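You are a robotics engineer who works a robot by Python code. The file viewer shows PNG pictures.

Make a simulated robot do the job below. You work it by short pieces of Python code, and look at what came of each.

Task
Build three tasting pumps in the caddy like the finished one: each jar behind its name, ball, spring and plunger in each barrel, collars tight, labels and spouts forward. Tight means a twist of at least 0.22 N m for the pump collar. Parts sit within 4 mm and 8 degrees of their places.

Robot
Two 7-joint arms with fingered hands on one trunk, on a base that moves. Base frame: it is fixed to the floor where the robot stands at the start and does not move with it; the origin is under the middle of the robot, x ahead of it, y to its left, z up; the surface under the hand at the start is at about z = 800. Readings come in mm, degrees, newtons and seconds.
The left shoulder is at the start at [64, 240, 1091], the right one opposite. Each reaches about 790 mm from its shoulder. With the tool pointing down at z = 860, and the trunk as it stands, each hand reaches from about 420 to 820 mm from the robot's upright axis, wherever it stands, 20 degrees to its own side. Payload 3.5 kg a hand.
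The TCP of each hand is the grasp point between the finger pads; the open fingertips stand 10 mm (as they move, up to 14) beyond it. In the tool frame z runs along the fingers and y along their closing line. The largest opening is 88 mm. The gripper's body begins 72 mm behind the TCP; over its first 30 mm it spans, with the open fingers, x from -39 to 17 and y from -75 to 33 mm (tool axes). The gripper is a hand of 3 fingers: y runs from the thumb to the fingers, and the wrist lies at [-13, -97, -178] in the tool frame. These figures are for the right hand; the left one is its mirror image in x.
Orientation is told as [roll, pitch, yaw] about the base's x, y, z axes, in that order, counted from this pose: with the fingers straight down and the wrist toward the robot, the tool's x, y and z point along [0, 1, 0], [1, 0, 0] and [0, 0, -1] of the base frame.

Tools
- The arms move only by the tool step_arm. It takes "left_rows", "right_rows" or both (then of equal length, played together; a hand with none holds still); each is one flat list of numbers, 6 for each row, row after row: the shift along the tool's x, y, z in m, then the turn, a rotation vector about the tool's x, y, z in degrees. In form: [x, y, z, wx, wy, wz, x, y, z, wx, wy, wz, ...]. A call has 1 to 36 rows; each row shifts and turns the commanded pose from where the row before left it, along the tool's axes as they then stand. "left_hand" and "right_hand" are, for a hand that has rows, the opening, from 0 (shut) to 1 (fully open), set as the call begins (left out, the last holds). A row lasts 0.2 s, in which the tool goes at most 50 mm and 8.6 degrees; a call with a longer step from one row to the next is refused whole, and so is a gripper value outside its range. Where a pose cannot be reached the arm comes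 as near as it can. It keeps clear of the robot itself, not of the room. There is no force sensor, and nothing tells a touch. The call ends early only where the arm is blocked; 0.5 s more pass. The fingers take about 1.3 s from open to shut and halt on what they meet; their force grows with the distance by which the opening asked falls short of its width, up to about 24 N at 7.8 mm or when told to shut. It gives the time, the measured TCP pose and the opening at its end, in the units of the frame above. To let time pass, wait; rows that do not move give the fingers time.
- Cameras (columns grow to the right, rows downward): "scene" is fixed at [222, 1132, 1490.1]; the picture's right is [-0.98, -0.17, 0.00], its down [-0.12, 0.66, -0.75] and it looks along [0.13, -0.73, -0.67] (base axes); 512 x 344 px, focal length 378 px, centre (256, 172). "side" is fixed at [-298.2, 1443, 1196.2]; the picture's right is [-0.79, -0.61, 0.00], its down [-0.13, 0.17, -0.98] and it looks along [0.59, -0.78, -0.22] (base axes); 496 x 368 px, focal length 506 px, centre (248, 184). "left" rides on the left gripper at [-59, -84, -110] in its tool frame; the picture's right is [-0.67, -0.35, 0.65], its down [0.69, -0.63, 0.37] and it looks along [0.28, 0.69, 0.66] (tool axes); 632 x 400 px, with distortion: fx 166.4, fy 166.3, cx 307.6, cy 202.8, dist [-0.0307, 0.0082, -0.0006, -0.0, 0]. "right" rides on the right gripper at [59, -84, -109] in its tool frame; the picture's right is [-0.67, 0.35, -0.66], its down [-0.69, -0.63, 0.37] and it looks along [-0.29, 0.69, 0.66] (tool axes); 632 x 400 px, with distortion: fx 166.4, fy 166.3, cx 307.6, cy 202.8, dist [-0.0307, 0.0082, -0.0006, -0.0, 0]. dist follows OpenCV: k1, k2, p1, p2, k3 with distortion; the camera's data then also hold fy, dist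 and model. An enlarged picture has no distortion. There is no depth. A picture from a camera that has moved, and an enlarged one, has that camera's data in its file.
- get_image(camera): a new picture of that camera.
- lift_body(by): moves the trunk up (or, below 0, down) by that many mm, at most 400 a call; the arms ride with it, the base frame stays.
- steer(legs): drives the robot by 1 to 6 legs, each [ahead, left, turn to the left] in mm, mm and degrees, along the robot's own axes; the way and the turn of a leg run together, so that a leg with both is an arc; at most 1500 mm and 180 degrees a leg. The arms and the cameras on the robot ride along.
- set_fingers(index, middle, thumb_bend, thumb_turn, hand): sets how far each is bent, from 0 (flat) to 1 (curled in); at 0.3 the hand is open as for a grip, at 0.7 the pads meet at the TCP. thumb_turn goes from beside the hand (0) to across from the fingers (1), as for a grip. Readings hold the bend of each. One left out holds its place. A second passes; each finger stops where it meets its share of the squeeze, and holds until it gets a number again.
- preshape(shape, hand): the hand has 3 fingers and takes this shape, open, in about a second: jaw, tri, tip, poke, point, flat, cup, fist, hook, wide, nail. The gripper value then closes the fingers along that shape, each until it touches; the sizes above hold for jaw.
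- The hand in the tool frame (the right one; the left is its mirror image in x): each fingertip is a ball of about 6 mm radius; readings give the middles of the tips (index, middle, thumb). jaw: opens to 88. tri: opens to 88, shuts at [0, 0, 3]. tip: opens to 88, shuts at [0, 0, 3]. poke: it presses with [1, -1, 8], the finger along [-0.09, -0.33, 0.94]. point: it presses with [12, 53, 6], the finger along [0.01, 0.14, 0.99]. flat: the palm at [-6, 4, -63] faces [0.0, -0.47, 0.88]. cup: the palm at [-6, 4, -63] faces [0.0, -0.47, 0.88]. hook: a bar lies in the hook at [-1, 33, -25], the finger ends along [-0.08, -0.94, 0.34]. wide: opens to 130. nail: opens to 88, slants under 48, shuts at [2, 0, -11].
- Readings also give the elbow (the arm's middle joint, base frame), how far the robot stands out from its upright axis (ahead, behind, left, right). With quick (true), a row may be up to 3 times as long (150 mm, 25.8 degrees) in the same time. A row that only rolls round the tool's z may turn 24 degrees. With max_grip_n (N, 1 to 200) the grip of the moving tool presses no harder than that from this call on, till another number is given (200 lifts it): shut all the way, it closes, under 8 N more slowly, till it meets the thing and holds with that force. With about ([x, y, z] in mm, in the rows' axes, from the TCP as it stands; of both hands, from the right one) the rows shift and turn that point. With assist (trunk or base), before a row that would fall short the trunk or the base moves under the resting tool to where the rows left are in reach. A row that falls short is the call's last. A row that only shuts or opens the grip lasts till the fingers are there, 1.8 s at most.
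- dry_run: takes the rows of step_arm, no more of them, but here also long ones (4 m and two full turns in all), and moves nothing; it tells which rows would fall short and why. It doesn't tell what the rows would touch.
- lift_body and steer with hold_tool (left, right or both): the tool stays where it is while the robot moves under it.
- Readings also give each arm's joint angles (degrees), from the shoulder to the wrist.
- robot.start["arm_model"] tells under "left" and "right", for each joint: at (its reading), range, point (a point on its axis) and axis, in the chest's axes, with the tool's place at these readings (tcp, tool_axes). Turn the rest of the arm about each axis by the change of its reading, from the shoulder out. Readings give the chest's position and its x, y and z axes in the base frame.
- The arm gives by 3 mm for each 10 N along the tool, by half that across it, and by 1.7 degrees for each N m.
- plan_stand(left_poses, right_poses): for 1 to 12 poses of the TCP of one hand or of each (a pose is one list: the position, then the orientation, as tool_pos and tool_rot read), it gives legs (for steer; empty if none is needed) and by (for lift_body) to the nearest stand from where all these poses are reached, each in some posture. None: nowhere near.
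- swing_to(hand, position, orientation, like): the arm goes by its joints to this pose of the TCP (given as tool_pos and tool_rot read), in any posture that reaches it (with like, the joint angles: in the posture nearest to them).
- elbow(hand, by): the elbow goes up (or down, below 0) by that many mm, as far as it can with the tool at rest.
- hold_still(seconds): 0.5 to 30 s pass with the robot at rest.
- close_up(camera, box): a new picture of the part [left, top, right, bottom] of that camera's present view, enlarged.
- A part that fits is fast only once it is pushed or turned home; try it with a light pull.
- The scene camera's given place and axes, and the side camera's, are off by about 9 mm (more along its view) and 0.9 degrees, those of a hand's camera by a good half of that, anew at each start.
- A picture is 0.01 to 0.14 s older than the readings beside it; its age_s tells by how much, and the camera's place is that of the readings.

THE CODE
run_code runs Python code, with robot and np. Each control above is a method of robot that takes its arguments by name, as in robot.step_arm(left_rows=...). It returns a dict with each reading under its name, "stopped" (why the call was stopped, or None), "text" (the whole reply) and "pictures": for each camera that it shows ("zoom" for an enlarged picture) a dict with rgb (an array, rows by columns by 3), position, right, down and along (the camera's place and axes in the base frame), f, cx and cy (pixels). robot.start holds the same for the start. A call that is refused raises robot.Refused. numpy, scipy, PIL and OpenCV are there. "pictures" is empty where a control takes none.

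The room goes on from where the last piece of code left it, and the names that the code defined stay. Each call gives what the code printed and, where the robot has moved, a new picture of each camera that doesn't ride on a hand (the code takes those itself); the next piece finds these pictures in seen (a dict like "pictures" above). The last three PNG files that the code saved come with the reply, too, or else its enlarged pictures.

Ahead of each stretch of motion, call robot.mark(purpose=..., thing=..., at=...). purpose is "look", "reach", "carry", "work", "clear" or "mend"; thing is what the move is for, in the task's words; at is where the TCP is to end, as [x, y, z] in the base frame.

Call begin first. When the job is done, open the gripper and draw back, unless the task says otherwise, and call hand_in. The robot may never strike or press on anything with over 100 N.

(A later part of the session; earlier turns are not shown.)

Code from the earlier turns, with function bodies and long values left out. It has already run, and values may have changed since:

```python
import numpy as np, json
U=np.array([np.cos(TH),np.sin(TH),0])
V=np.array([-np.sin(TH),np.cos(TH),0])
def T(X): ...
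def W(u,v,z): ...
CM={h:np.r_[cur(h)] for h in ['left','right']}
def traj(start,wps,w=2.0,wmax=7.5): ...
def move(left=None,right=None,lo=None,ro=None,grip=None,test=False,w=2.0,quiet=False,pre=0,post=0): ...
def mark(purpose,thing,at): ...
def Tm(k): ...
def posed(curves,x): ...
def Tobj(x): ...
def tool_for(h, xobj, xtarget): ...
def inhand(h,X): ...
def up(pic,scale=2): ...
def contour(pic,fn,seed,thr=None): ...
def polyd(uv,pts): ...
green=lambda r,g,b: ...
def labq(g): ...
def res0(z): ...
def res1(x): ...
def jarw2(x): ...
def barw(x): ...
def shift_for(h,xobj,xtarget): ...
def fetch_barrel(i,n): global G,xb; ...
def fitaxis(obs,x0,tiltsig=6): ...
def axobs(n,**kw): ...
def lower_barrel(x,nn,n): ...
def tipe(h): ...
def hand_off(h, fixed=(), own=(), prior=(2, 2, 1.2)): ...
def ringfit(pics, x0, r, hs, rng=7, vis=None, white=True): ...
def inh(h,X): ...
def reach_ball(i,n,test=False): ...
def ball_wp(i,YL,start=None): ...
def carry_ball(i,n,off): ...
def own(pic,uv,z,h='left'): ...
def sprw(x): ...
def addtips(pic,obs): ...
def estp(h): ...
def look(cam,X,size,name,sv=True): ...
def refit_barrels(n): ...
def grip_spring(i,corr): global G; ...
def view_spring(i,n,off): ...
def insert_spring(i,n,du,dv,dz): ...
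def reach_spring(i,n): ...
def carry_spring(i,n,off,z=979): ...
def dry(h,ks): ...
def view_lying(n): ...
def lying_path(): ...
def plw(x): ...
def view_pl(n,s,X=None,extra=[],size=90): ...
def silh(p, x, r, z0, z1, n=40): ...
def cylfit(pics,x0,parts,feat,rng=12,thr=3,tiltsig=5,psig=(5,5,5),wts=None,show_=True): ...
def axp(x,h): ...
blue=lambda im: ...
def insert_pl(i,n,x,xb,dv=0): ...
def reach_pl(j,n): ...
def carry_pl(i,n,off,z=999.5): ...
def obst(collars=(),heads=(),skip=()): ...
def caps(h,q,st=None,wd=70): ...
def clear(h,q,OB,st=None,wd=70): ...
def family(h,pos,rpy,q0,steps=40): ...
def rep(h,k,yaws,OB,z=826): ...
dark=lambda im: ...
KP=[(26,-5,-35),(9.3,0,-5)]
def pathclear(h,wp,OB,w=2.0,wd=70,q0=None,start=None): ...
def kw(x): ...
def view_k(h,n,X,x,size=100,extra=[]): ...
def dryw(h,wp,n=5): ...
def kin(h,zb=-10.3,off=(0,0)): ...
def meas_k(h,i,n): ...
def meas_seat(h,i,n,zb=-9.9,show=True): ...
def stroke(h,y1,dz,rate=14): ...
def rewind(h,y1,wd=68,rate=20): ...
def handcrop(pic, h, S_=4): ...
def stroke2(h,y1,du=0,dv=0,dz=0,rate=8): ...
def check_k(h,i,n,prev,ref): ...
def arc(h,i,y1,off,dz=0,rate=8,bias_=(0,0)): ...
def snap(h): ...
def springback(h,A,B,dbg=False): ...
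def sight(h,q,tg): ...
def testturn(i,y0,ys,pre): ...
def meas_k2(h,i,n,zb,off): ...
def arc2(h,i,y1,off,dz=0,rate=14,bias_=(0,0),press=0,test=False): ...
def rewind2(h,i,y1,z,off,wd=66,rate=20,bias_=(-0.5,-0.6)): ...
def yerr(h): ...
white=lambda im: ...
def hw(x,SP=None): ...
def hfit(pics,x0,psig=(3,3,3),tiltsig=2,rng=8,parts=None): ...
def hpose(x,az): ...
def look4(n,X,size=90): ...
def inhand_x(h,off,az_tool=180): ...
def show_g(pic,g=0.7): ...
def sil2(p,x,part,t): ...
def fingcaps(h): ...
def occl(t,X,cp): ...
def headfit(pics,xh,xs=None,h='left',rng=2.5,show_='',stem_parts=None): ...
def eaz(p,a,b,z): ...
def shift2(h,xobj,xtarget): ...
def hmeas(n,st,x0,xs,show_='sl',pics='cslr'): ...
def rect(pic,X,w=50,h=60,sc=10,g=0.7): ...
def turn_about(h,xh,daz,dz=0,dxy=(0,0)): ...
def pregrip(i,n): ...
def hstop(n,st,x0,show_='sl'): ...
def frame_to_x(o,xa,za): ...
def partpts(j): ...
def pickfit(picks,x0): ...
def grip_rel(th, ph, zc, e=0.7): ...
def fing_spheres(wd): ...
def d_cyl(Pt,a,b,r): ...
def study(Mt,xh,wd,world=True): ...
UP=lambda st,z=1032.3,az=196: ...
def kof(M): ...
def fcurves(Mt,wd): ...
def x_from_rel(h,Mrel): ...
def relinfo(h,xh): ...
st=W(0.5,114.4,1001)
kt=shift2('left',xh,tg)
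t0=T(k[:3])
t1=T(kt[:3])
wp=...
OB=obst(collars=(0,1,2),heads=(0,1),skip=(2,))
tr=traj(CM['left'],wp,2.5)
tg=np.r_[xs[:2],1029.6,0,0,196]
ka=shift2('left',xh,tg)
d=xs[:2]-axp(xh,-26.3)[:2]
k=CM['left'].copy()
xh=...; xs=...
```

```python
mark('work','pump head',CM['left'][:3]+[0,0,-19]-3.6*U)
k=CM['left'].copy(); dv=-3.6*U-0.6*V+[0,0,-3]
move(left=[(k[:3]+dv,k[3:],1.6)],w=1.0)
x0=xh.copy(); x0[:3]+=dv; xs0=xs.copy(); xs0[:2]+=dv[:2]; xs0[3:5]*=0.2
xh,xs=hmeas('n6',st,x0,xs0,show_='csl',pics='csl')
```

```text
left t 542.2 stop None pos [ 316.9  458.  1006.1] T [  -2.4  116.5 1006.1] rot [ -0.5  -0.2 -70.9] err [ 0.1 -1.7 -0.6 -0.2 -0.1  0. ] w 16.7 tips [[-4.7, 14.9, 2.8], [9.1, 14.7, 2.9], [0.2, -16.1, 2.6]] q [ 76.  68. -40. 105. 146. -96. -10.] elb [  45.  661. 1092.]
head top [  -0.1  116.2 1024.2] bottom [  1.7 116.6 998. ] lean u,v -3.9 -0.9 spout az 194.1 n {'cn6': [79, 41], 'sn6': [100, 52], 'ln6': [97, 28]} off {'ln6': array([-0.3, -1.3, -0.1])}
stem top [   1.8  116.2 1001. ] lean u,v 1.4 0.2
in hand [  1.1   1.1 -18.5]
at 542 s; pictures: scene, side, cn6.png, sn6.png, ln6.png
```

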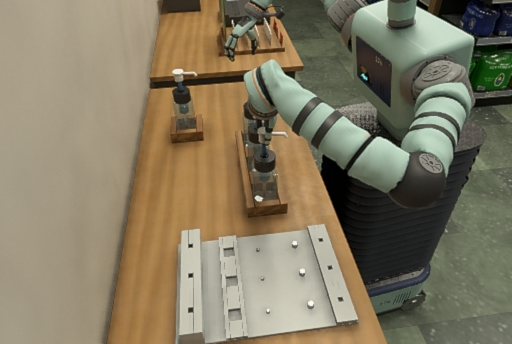

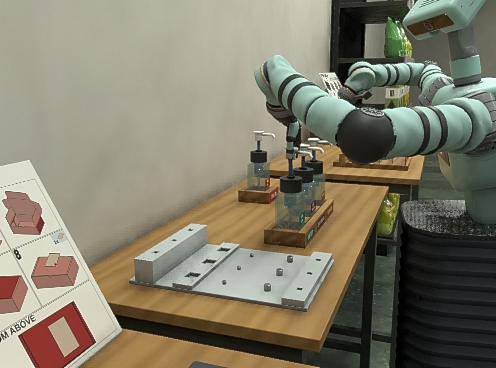

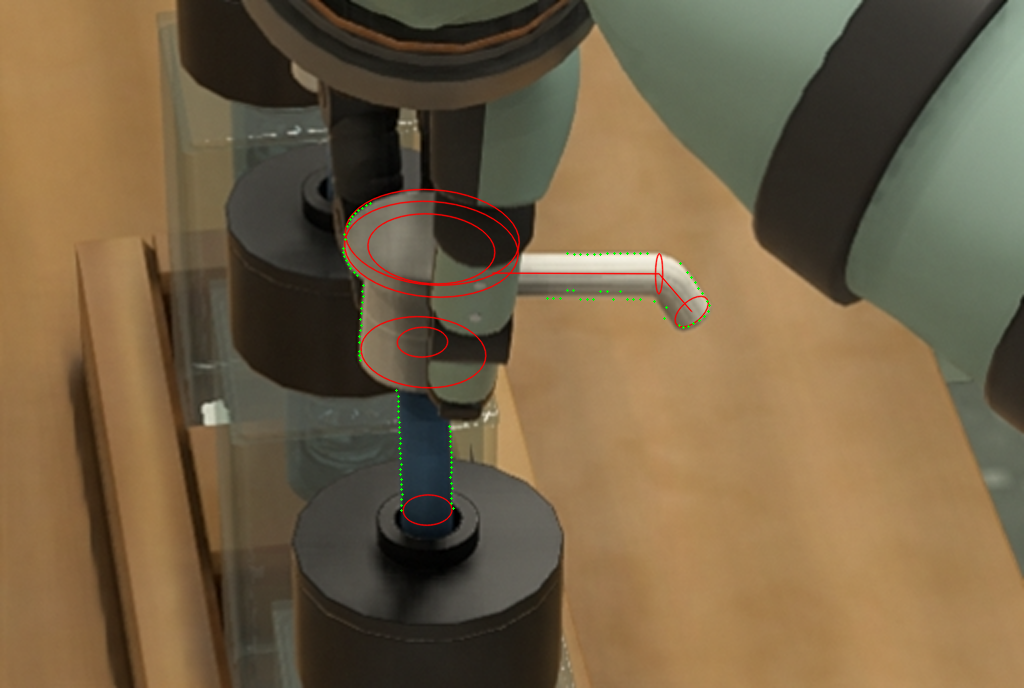

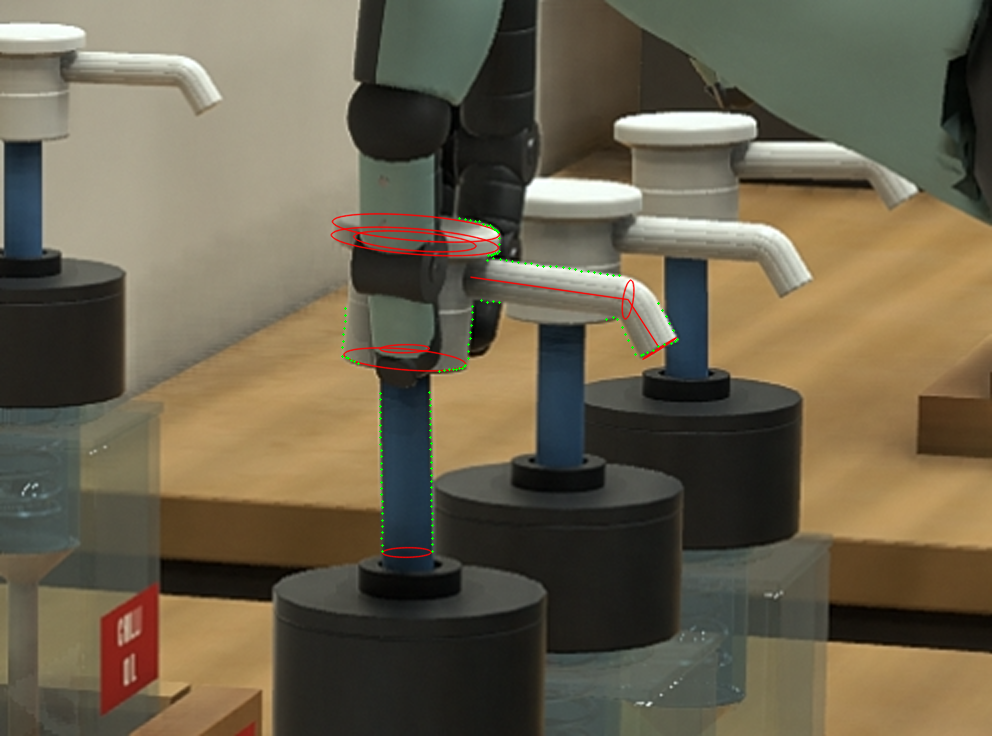

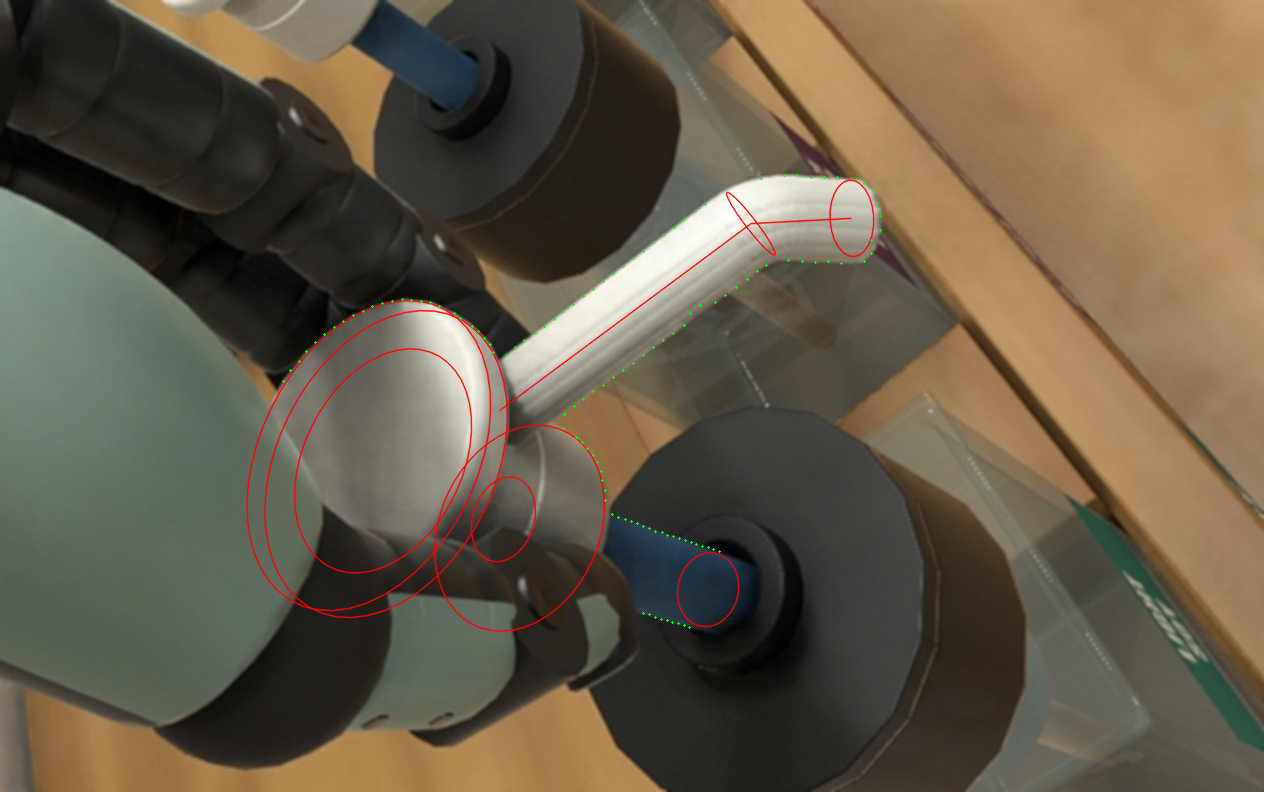

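```python
b=axp(xh,-26.3); 
# wanted head pose: bottom near where it is, axis as the stem's, spout forward
def pose_from(bot,lu,lv,az):
    ax=np.array([0,0,1.])+np.tan(np.radians(lu))*U+np.tan(np.radians(lv))*V; ax/=np.linalg.norm(ax)
    from scipy.optimize import least_squares
    def r(z):
        M=Tobj(np.r_[0,0,0,z]); sp=M[:3,0]
        return np.r_[(M[:3,2]-ax)*57,(np.degrees(np.arctan2(sp[1],sp[0]))-az+180)%360-180]
    z=least_squares(r,[0,0,az]).x
    return np.r_[bot+26.3*ax,z]
tgt=pose_from(b-0.2*U-0.4*V+[0,0,0.3],0.8,0.0,196)
kk=shift2('left',xh,tgt); print(T(kk[:3]),kk[3:],T(CM['left'][:3]),CM['left'][3:])
move(left=[(kk[:3],kk[3:],1.0,2.0)],lo=11,grip=200,pre=2,w=1.0)
xh,xs=hmeas('n7',st,tgt,xs,show_='csl',pics='csl')
```

```text
[  -1.5  117.8 1007.2] [ -5.05642193  -0.8305726  -69.0129123 ] [  -2.   118.2 1006.7] [ -0.31986857  -0.10728109 -70.90167993]
left t 543.8 stop None pos [ 316.9  457.4 1006.1] T [  -2.6  115.9 1006.1] rot [ -4.9  -0.7 -69.2] err [-0.5 -2.1 -1.1  0.2  0.1 -0.2] w 15.5 tips [[-5.9, 11.5, 3.3], [10.2, 15.0, 2.8], [-0.6, -12.7, 1.8]] q [ 77.  67. -42. 102. 149. -98.  -8.] elb [  48.  658. 1094.]
head top [   2.1  114.8 1024.5] bottom [  2.2 115.4 998.3] lean u,v -0.1 -1.3 spout az 196.9 n {'cn7': [77, 43], 'sn7': [105, 55], 'ln7': [95, 28]} off {'ln7': array([ 0.1, -1. , -0. ])}
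stem top [   2.1  115.4 1001. ] lean u,v 1.6 0.2
in hand [  1.7   2.2 -18.9]
at 544 s; pictures: scene, side, cn7.png, sn7.png, ln7.png
```

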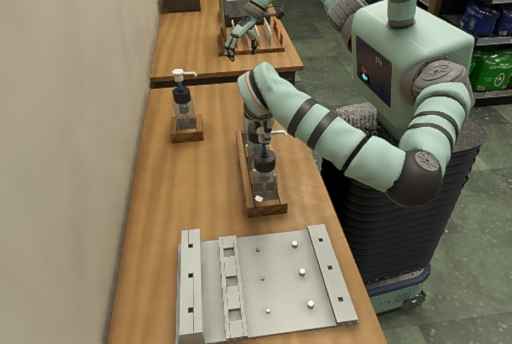

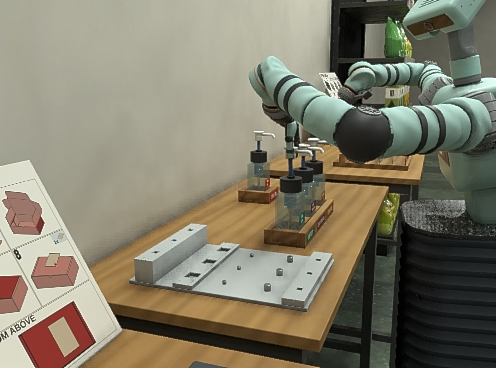

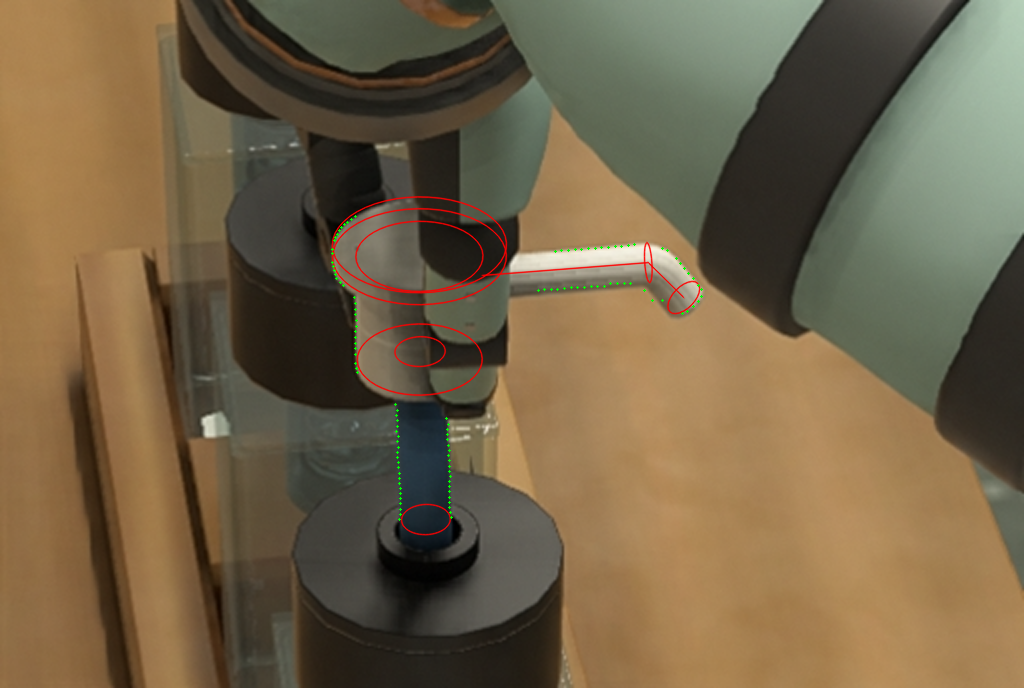

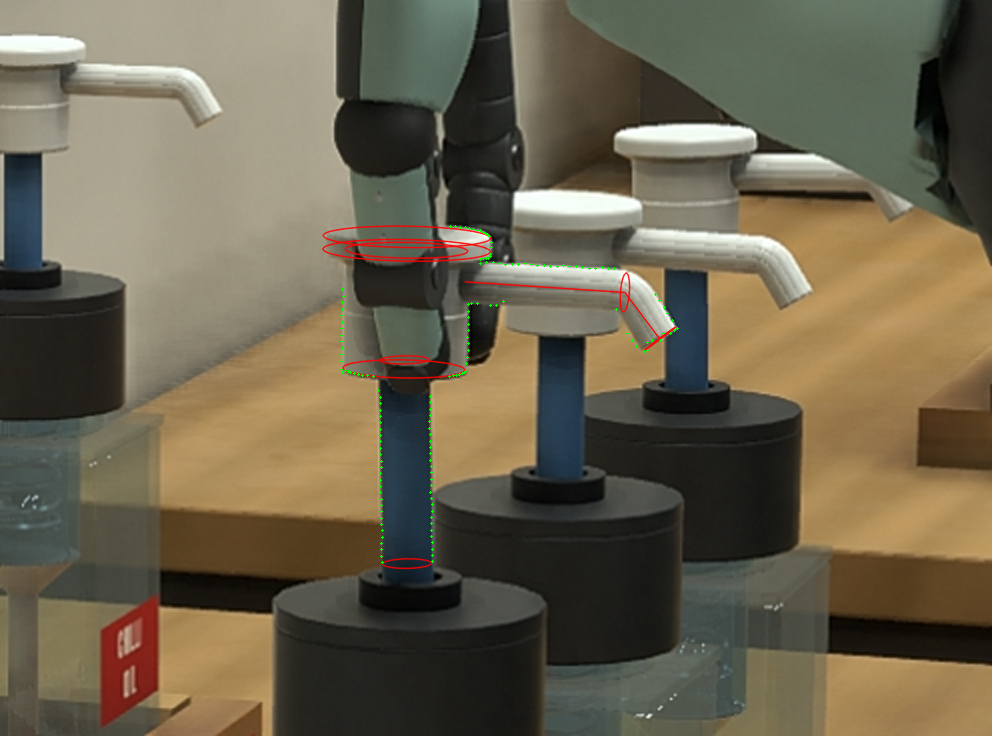

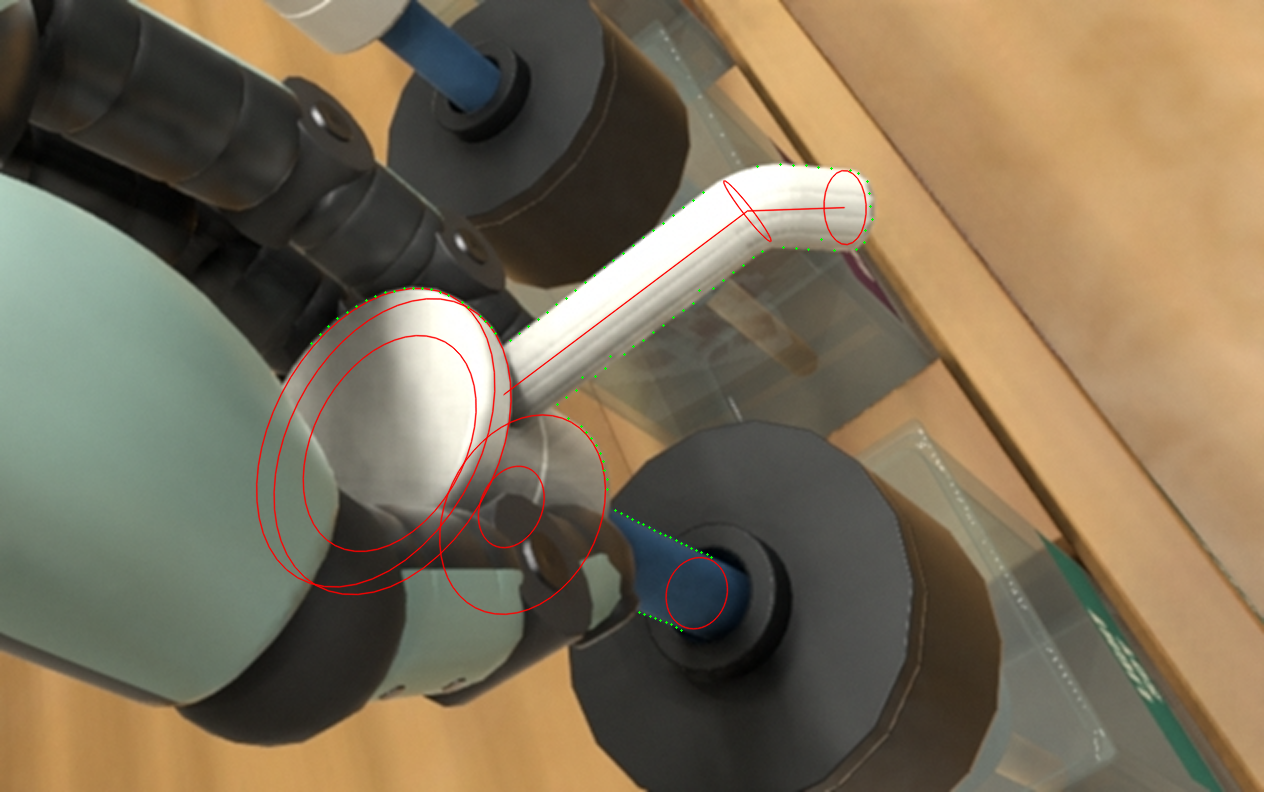

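```python
k=CM['left'].copy()
move(left=[(k[:3]+[0,0,-13]-0.4*U,k[3:],3.0)],w=1.3)
x0=xh.copy(); x0[2]=1017
xh,xs=hmeas('n8',st,x0,xs,show_='csl',pics='csl')
```

```text
left t 545.3 stop None pos [317.1 457.3 996.3] T [ -2.4 115.8 996.3] rot [ -4.7  -0.8 -69.3] err [ 0.1 -2.1  2.1  0.4  0.  -0.3] w 15.4 tips [[-4.6, 12.0, 3.4], [9.2, 14.8, 2.5], [0.0, -12.6, 2.1]] q [ 76.  67. -42. 103. 148. -97.  -9.] elb [  49.  659. 1088.]
head top [   2.3  115.  1015.8] bottom [  2.5 115.1 989.5] lean u,v -0.6 -0.1 spout az 195.5 n {'cn8': [80, 25], 'sn8': [121, 37], 'ln8': [97, 11]} off {'ln8': array([ 0.4, -1.2,  0.6])}
stem top [   2.7  114.8 1001. ] lean u,v 1.7 0.1
in hand [  1.6   2.1 -20.9]
at 545 s; pictures: scene, side, cn8.png, sn8.png, ln8.png
```

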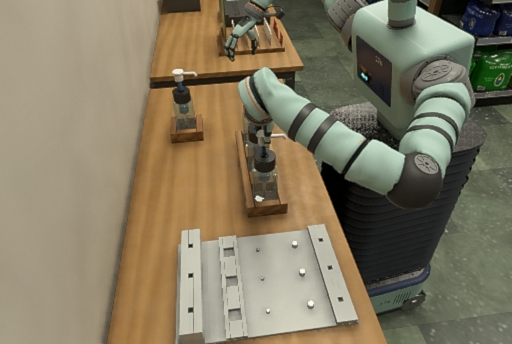

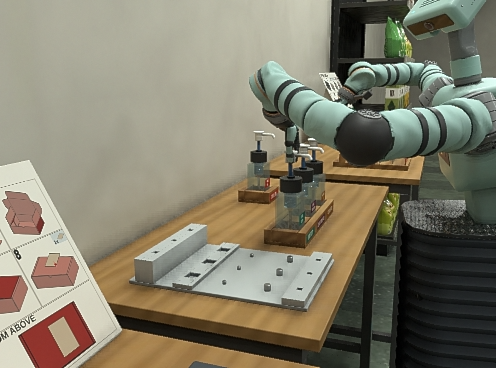

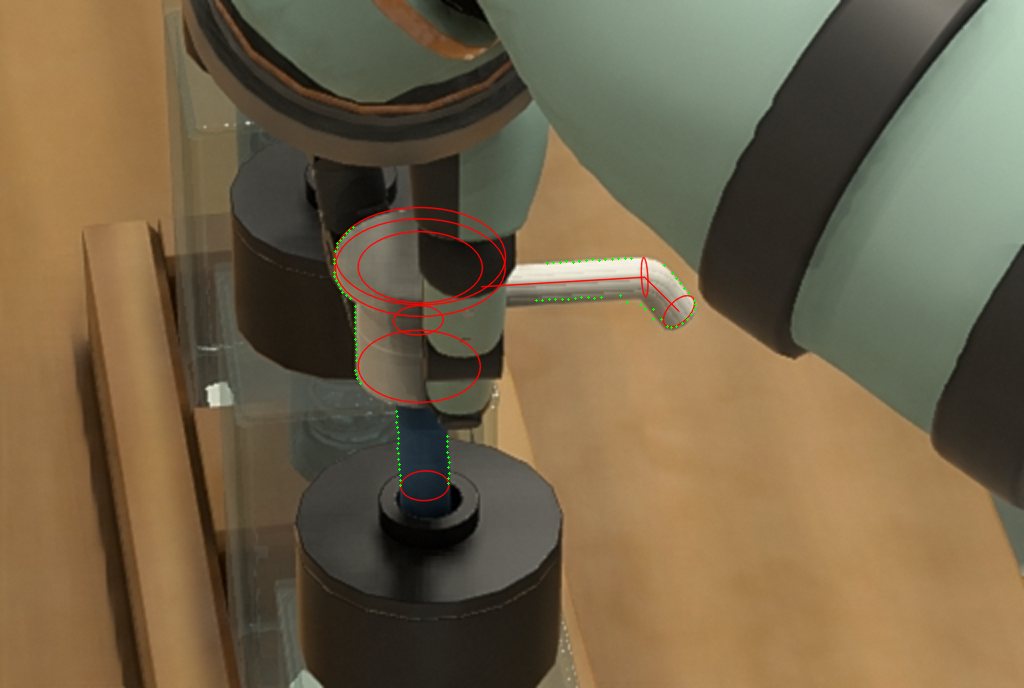

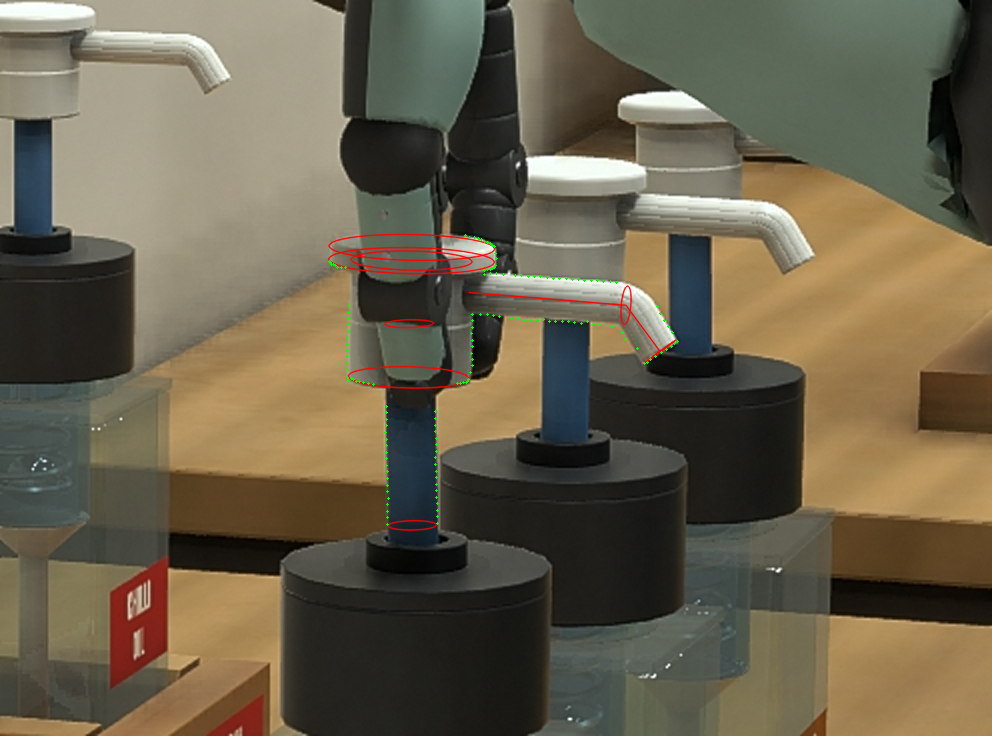

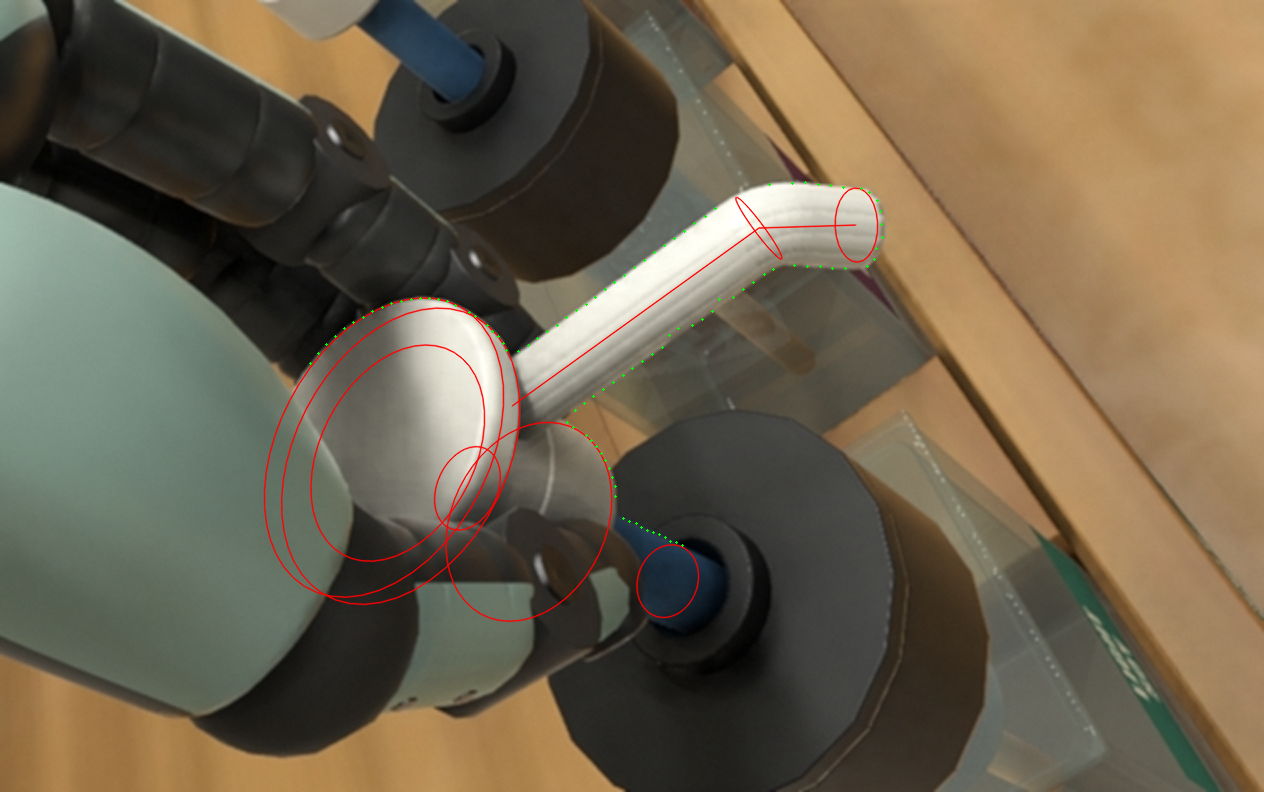

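```python
k=CM['left'].copy()
move(left=[(k[:3]+[0,0,-3.2],k[3:],2.0)],w=1.0)
x0=xh.copy(); x0[2]=1015.4
xh,xs=hmeas('n9',st,x0,xs,show_='sl',pics='csl')
print(KP)
```

```text
left t 546.3 stop None pos [317.  456.6 995.2] T [ -2.7 115.1 995.2] rot [ -5.   -0.9 -69.1] err [ 0.  -2.8  4.2  0.1 -0.1 -0.1] w 15.5 tips [[-4.6, 12.0, 3.4], [9.2, 14.8, 2.5], [0.0, -12.6, 2.1]] q [ 76.  67. -42. 103. 148. -97.  -9.] elb [  49.  660. 1084.]
head top [   1.3  114.4 1015.4] bottom [  1.9 114.5 989.1] lean u,v -1.3 -0.4 spout az 195.2 n {'cn9': [77, 24], 'sn9': [113, 35], 'ln9': [97, 11]} off {'ln9': array([ 0.4, -1.3,  0.7])}
stem top [   1.9  114.2 1001. ] lean u,v 1.2 -0.0
in hand [  1.2   2.  -22. ]
[(26, -5, -35), (9.3, 0, -5)]
at 546 s; pictures: scene, side, sn9.png, ln9.png
```

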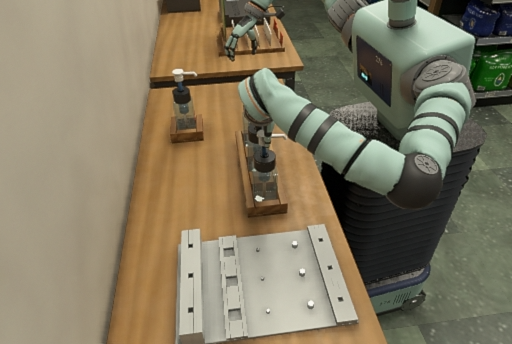

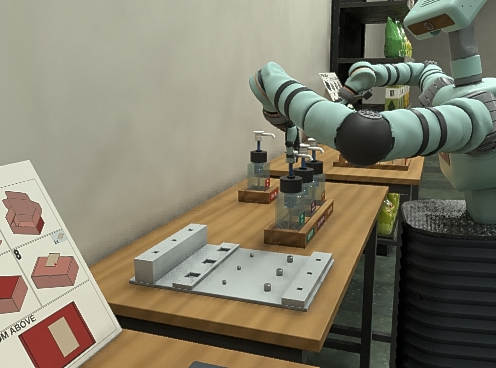

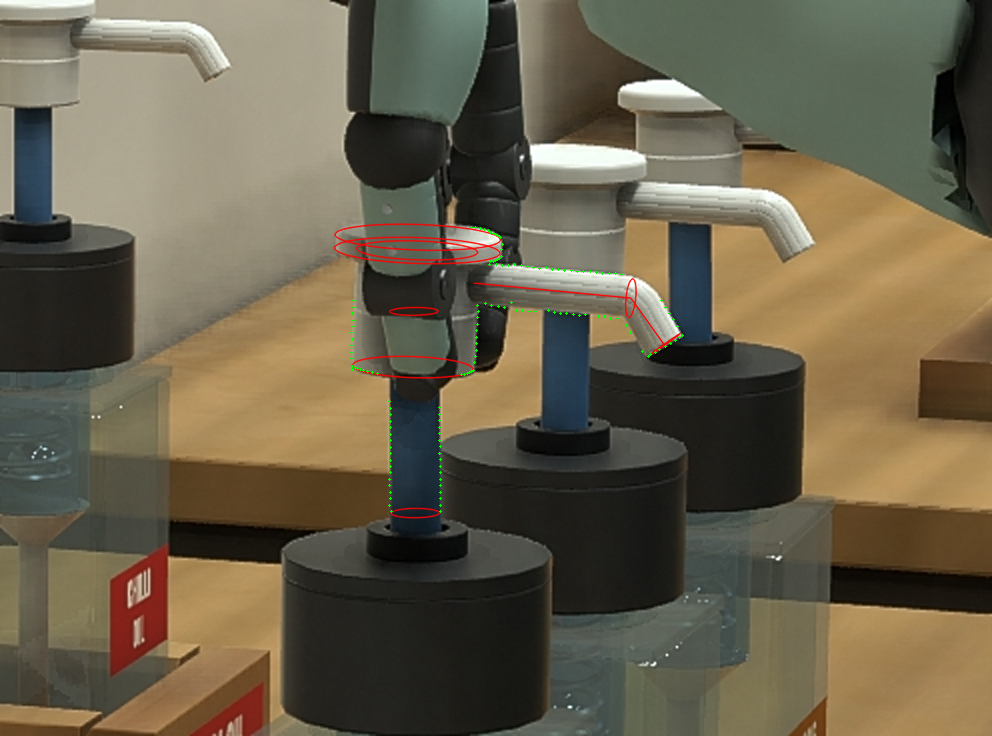

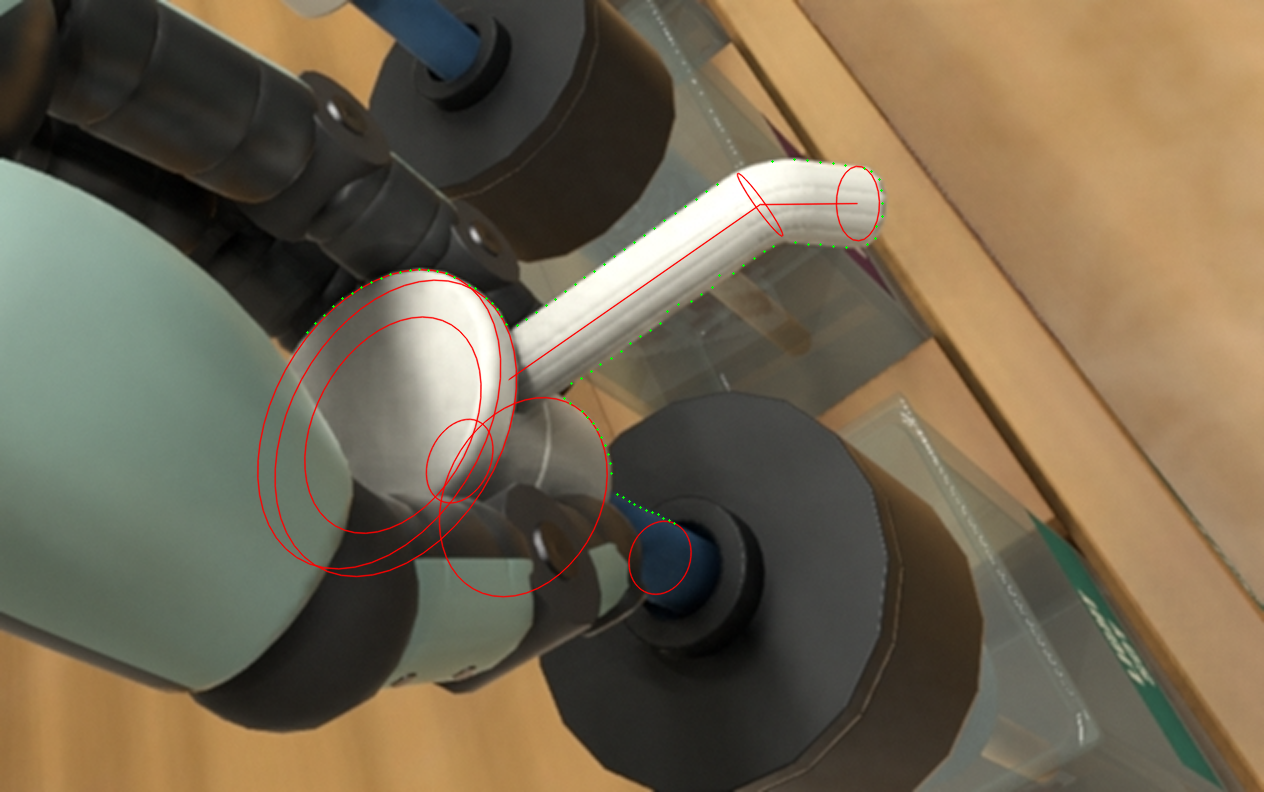

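```python
xk=cylfit(['cn9','sn9'],np.r_[W(0.5,114.6,957),0,0,0],KP,dark,rng=8,show_=False)
c=T(xk[:3]); hb=T(axp(xh,-13))
print(c,hb)
kk=turn_about('left',xh,0.6,21.0,(c[0]-hb[0],c[1]-hb[1]))
mark('work','pump head',kk[:3])
move(left=[(kk[:3],kk[3:],4.0)],w=1.3)
x0=xh.copy(); x0[2]=1027; x0[:2]=xk[:2]
xh2,xs2=hmeas('n10',st,x0,xs,show_='sl',pics='csl')
xk2=cylfit(['cn10','sn10'],xk+[0,0,2.5,0,0,0],KP,dark,rng=12,show_=False)
```

```text
fit [  0.4 115.2 956.6] [-0.6 -0.2] n {'cn9': 75, 'sn9': 88} med 0.44 dil [1.1 0.3]
[  0.4 115.2 956.6] [   1.6  114.5 1002.4]
left t 548.1 stop None pos [ 316.3  458.4 1010.2] T [  -2.9  117.1 1010.2] rot [ -5.1  -0.8 -68.7] err [ 0.7 -1.3 -1.8 -0.   0.  -0.3] w 15.1 tips [[-4.6, 12.0, 3.4], [8.7, 14.6, 2.7], [0.0, -12.6, 2.1]] q [ 78.  67. -42. 102. 150. -98.  -7.] elb [  48.  658. 1096.]
head top [   1.6  115.4 1029.3] bottom [   1.7  115.9 1003. ] lean u,v -0.2 -1.1 spout az 196.3 n {'cn10': [74, 48], 'sn10': [100, 56], 'ln10': [97, 30]} off {'ln10': array([ 0.3, -1.3,  0.1])}
stem top [   1.7  115.2 1001. ] lean u,v 1.0 -1.7
in hand [  1.9   2.4 -19.2]
fit [  0.6 117.4 958.5] [-1.8 -0.4] n {'cn10': 47, 'sn10': 56} med 0.52 dil [-0.2  0.4]
at 548 s; pictures: scene, side, sn10.png, ln10.png
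```

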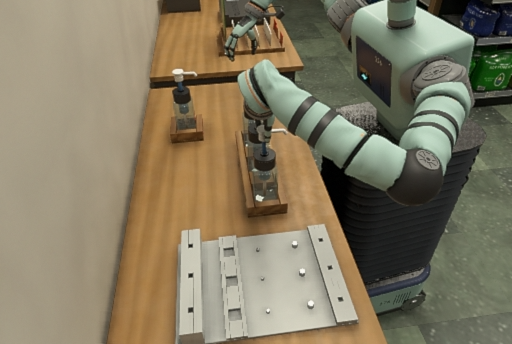

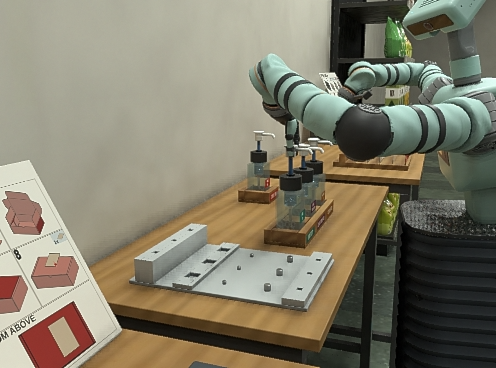

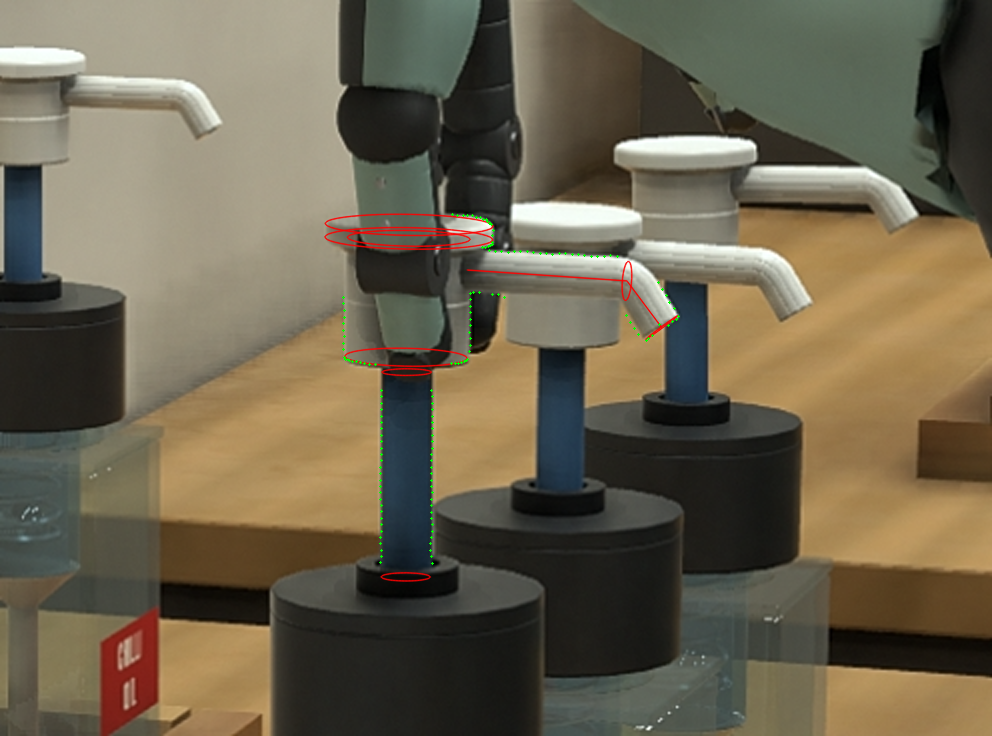

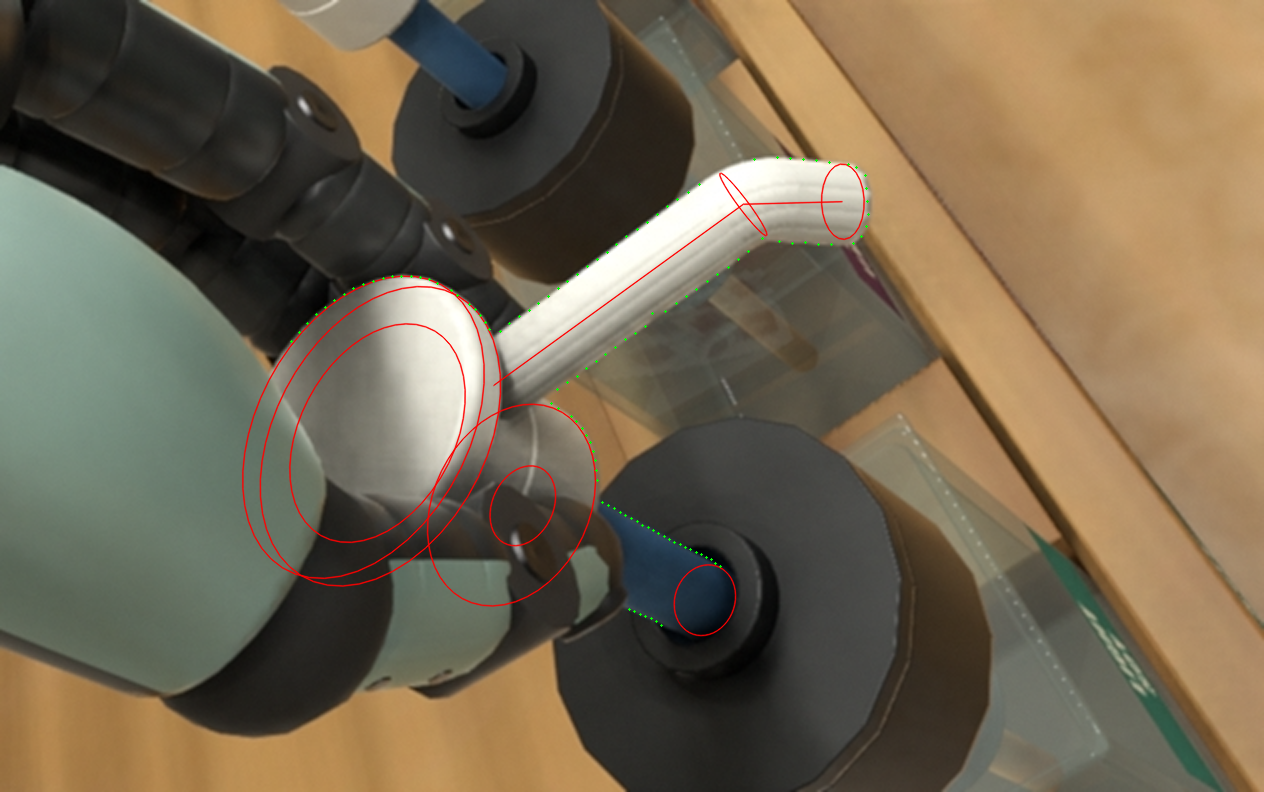

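```python
look('scene',W(0.5,115,945),75,'cn11',sv=False); look('side',W(0.5,115,945),75,'sn11',sv=False)
xk2=cylfit(['cn11','sn11'],xk+[0,0,4.8,0,0,0],KP,dark,rng=10,show_=True)
```

```text
fit [  0.8 116.5 962. ] [-0.8  0.3] n {'cn11': 98, 'sn11': 95} med 0.41 dil [0.9 0.3]
at 548 s; pictures: cn11.png, sn11.png
```

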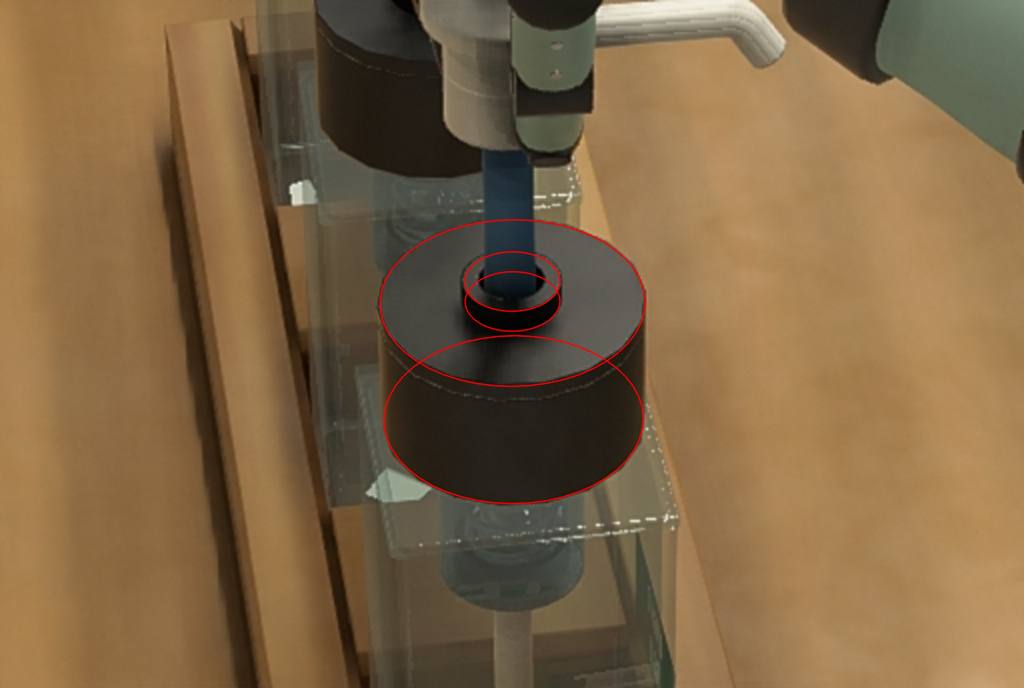

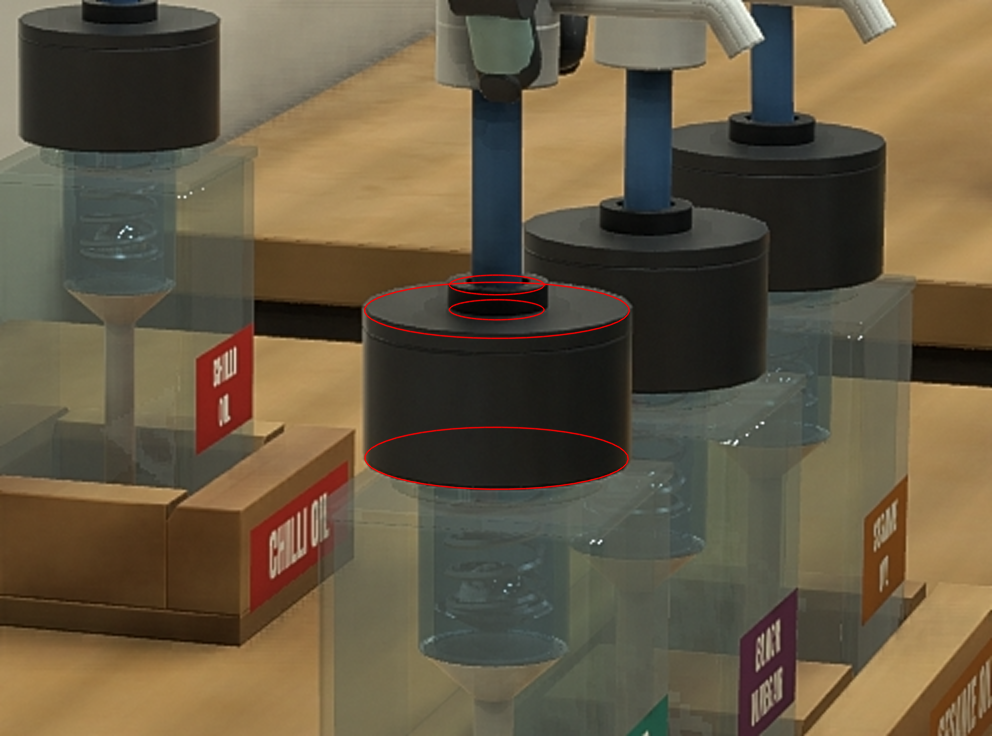

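```python
kk=turn_about('left',xh2,0.0,-14.3,(-0.8,-1.2))
mark('carry','soy pump',kk[:3])
move(left=[(kk[:3],kk[3:],3.5)],w=1.3)
x0=xh2.copy(); x0[2]=1015.6; x0[:2]=W(0.8,114.4,0)[:2]
xh3,xs3=hmeas('n12',st,x0,xs,show_='s',pics='csl')
look('scene',W(0.5,115,945),75,'cn13',sv=False); look('side',W(0.5,115,945),75,'sn13',sv=False)
xk3=cylfit(['cn13','sn13'],xk,KP,dark,rng=10,show_=True)
```

```text
left t 549.9 stop None pos [315.5 458.8 997.4] T [ -3.5 117.7 997.4] rot [ -5.1  -0.8 -68.7] err [ 0.3  0.5 -0.3 -0.   0.  -0.3] w 15.2 tips [[-4.6, 12.0, 3.4], [8.7, 14.6, 2.7], [0.0, -12.6, 2.1]] q [ 76.  67. -42. 103. 148. -97.  -8.] elb [  44.  660. 1087.]
head top [   1.2  115.8 1015.8] bottom [  1.  116.2 989.5] lean u,v 0.6 -0.8 spout az 196.1 n {'cn12': [78, 27], 'sn12': [138, 39], 'ln12': [97, 13]} off {'ln12': array([ 0.5, -0.8,  0. ])}
stem top [   1.2  115.5 1001. ] lean u,v 1.1 -1.0
in hand [  2.6   2.3 -19. ]
fit [ -0.4 116.3 956.7] [-0.5 -0.1] n {'cn13': 101, 'sn13': 99} med 0.5 dil [1.2 0.5]
at 550 s; pictures: scene, side, sn12.png, cn13.png, sn13.png
```

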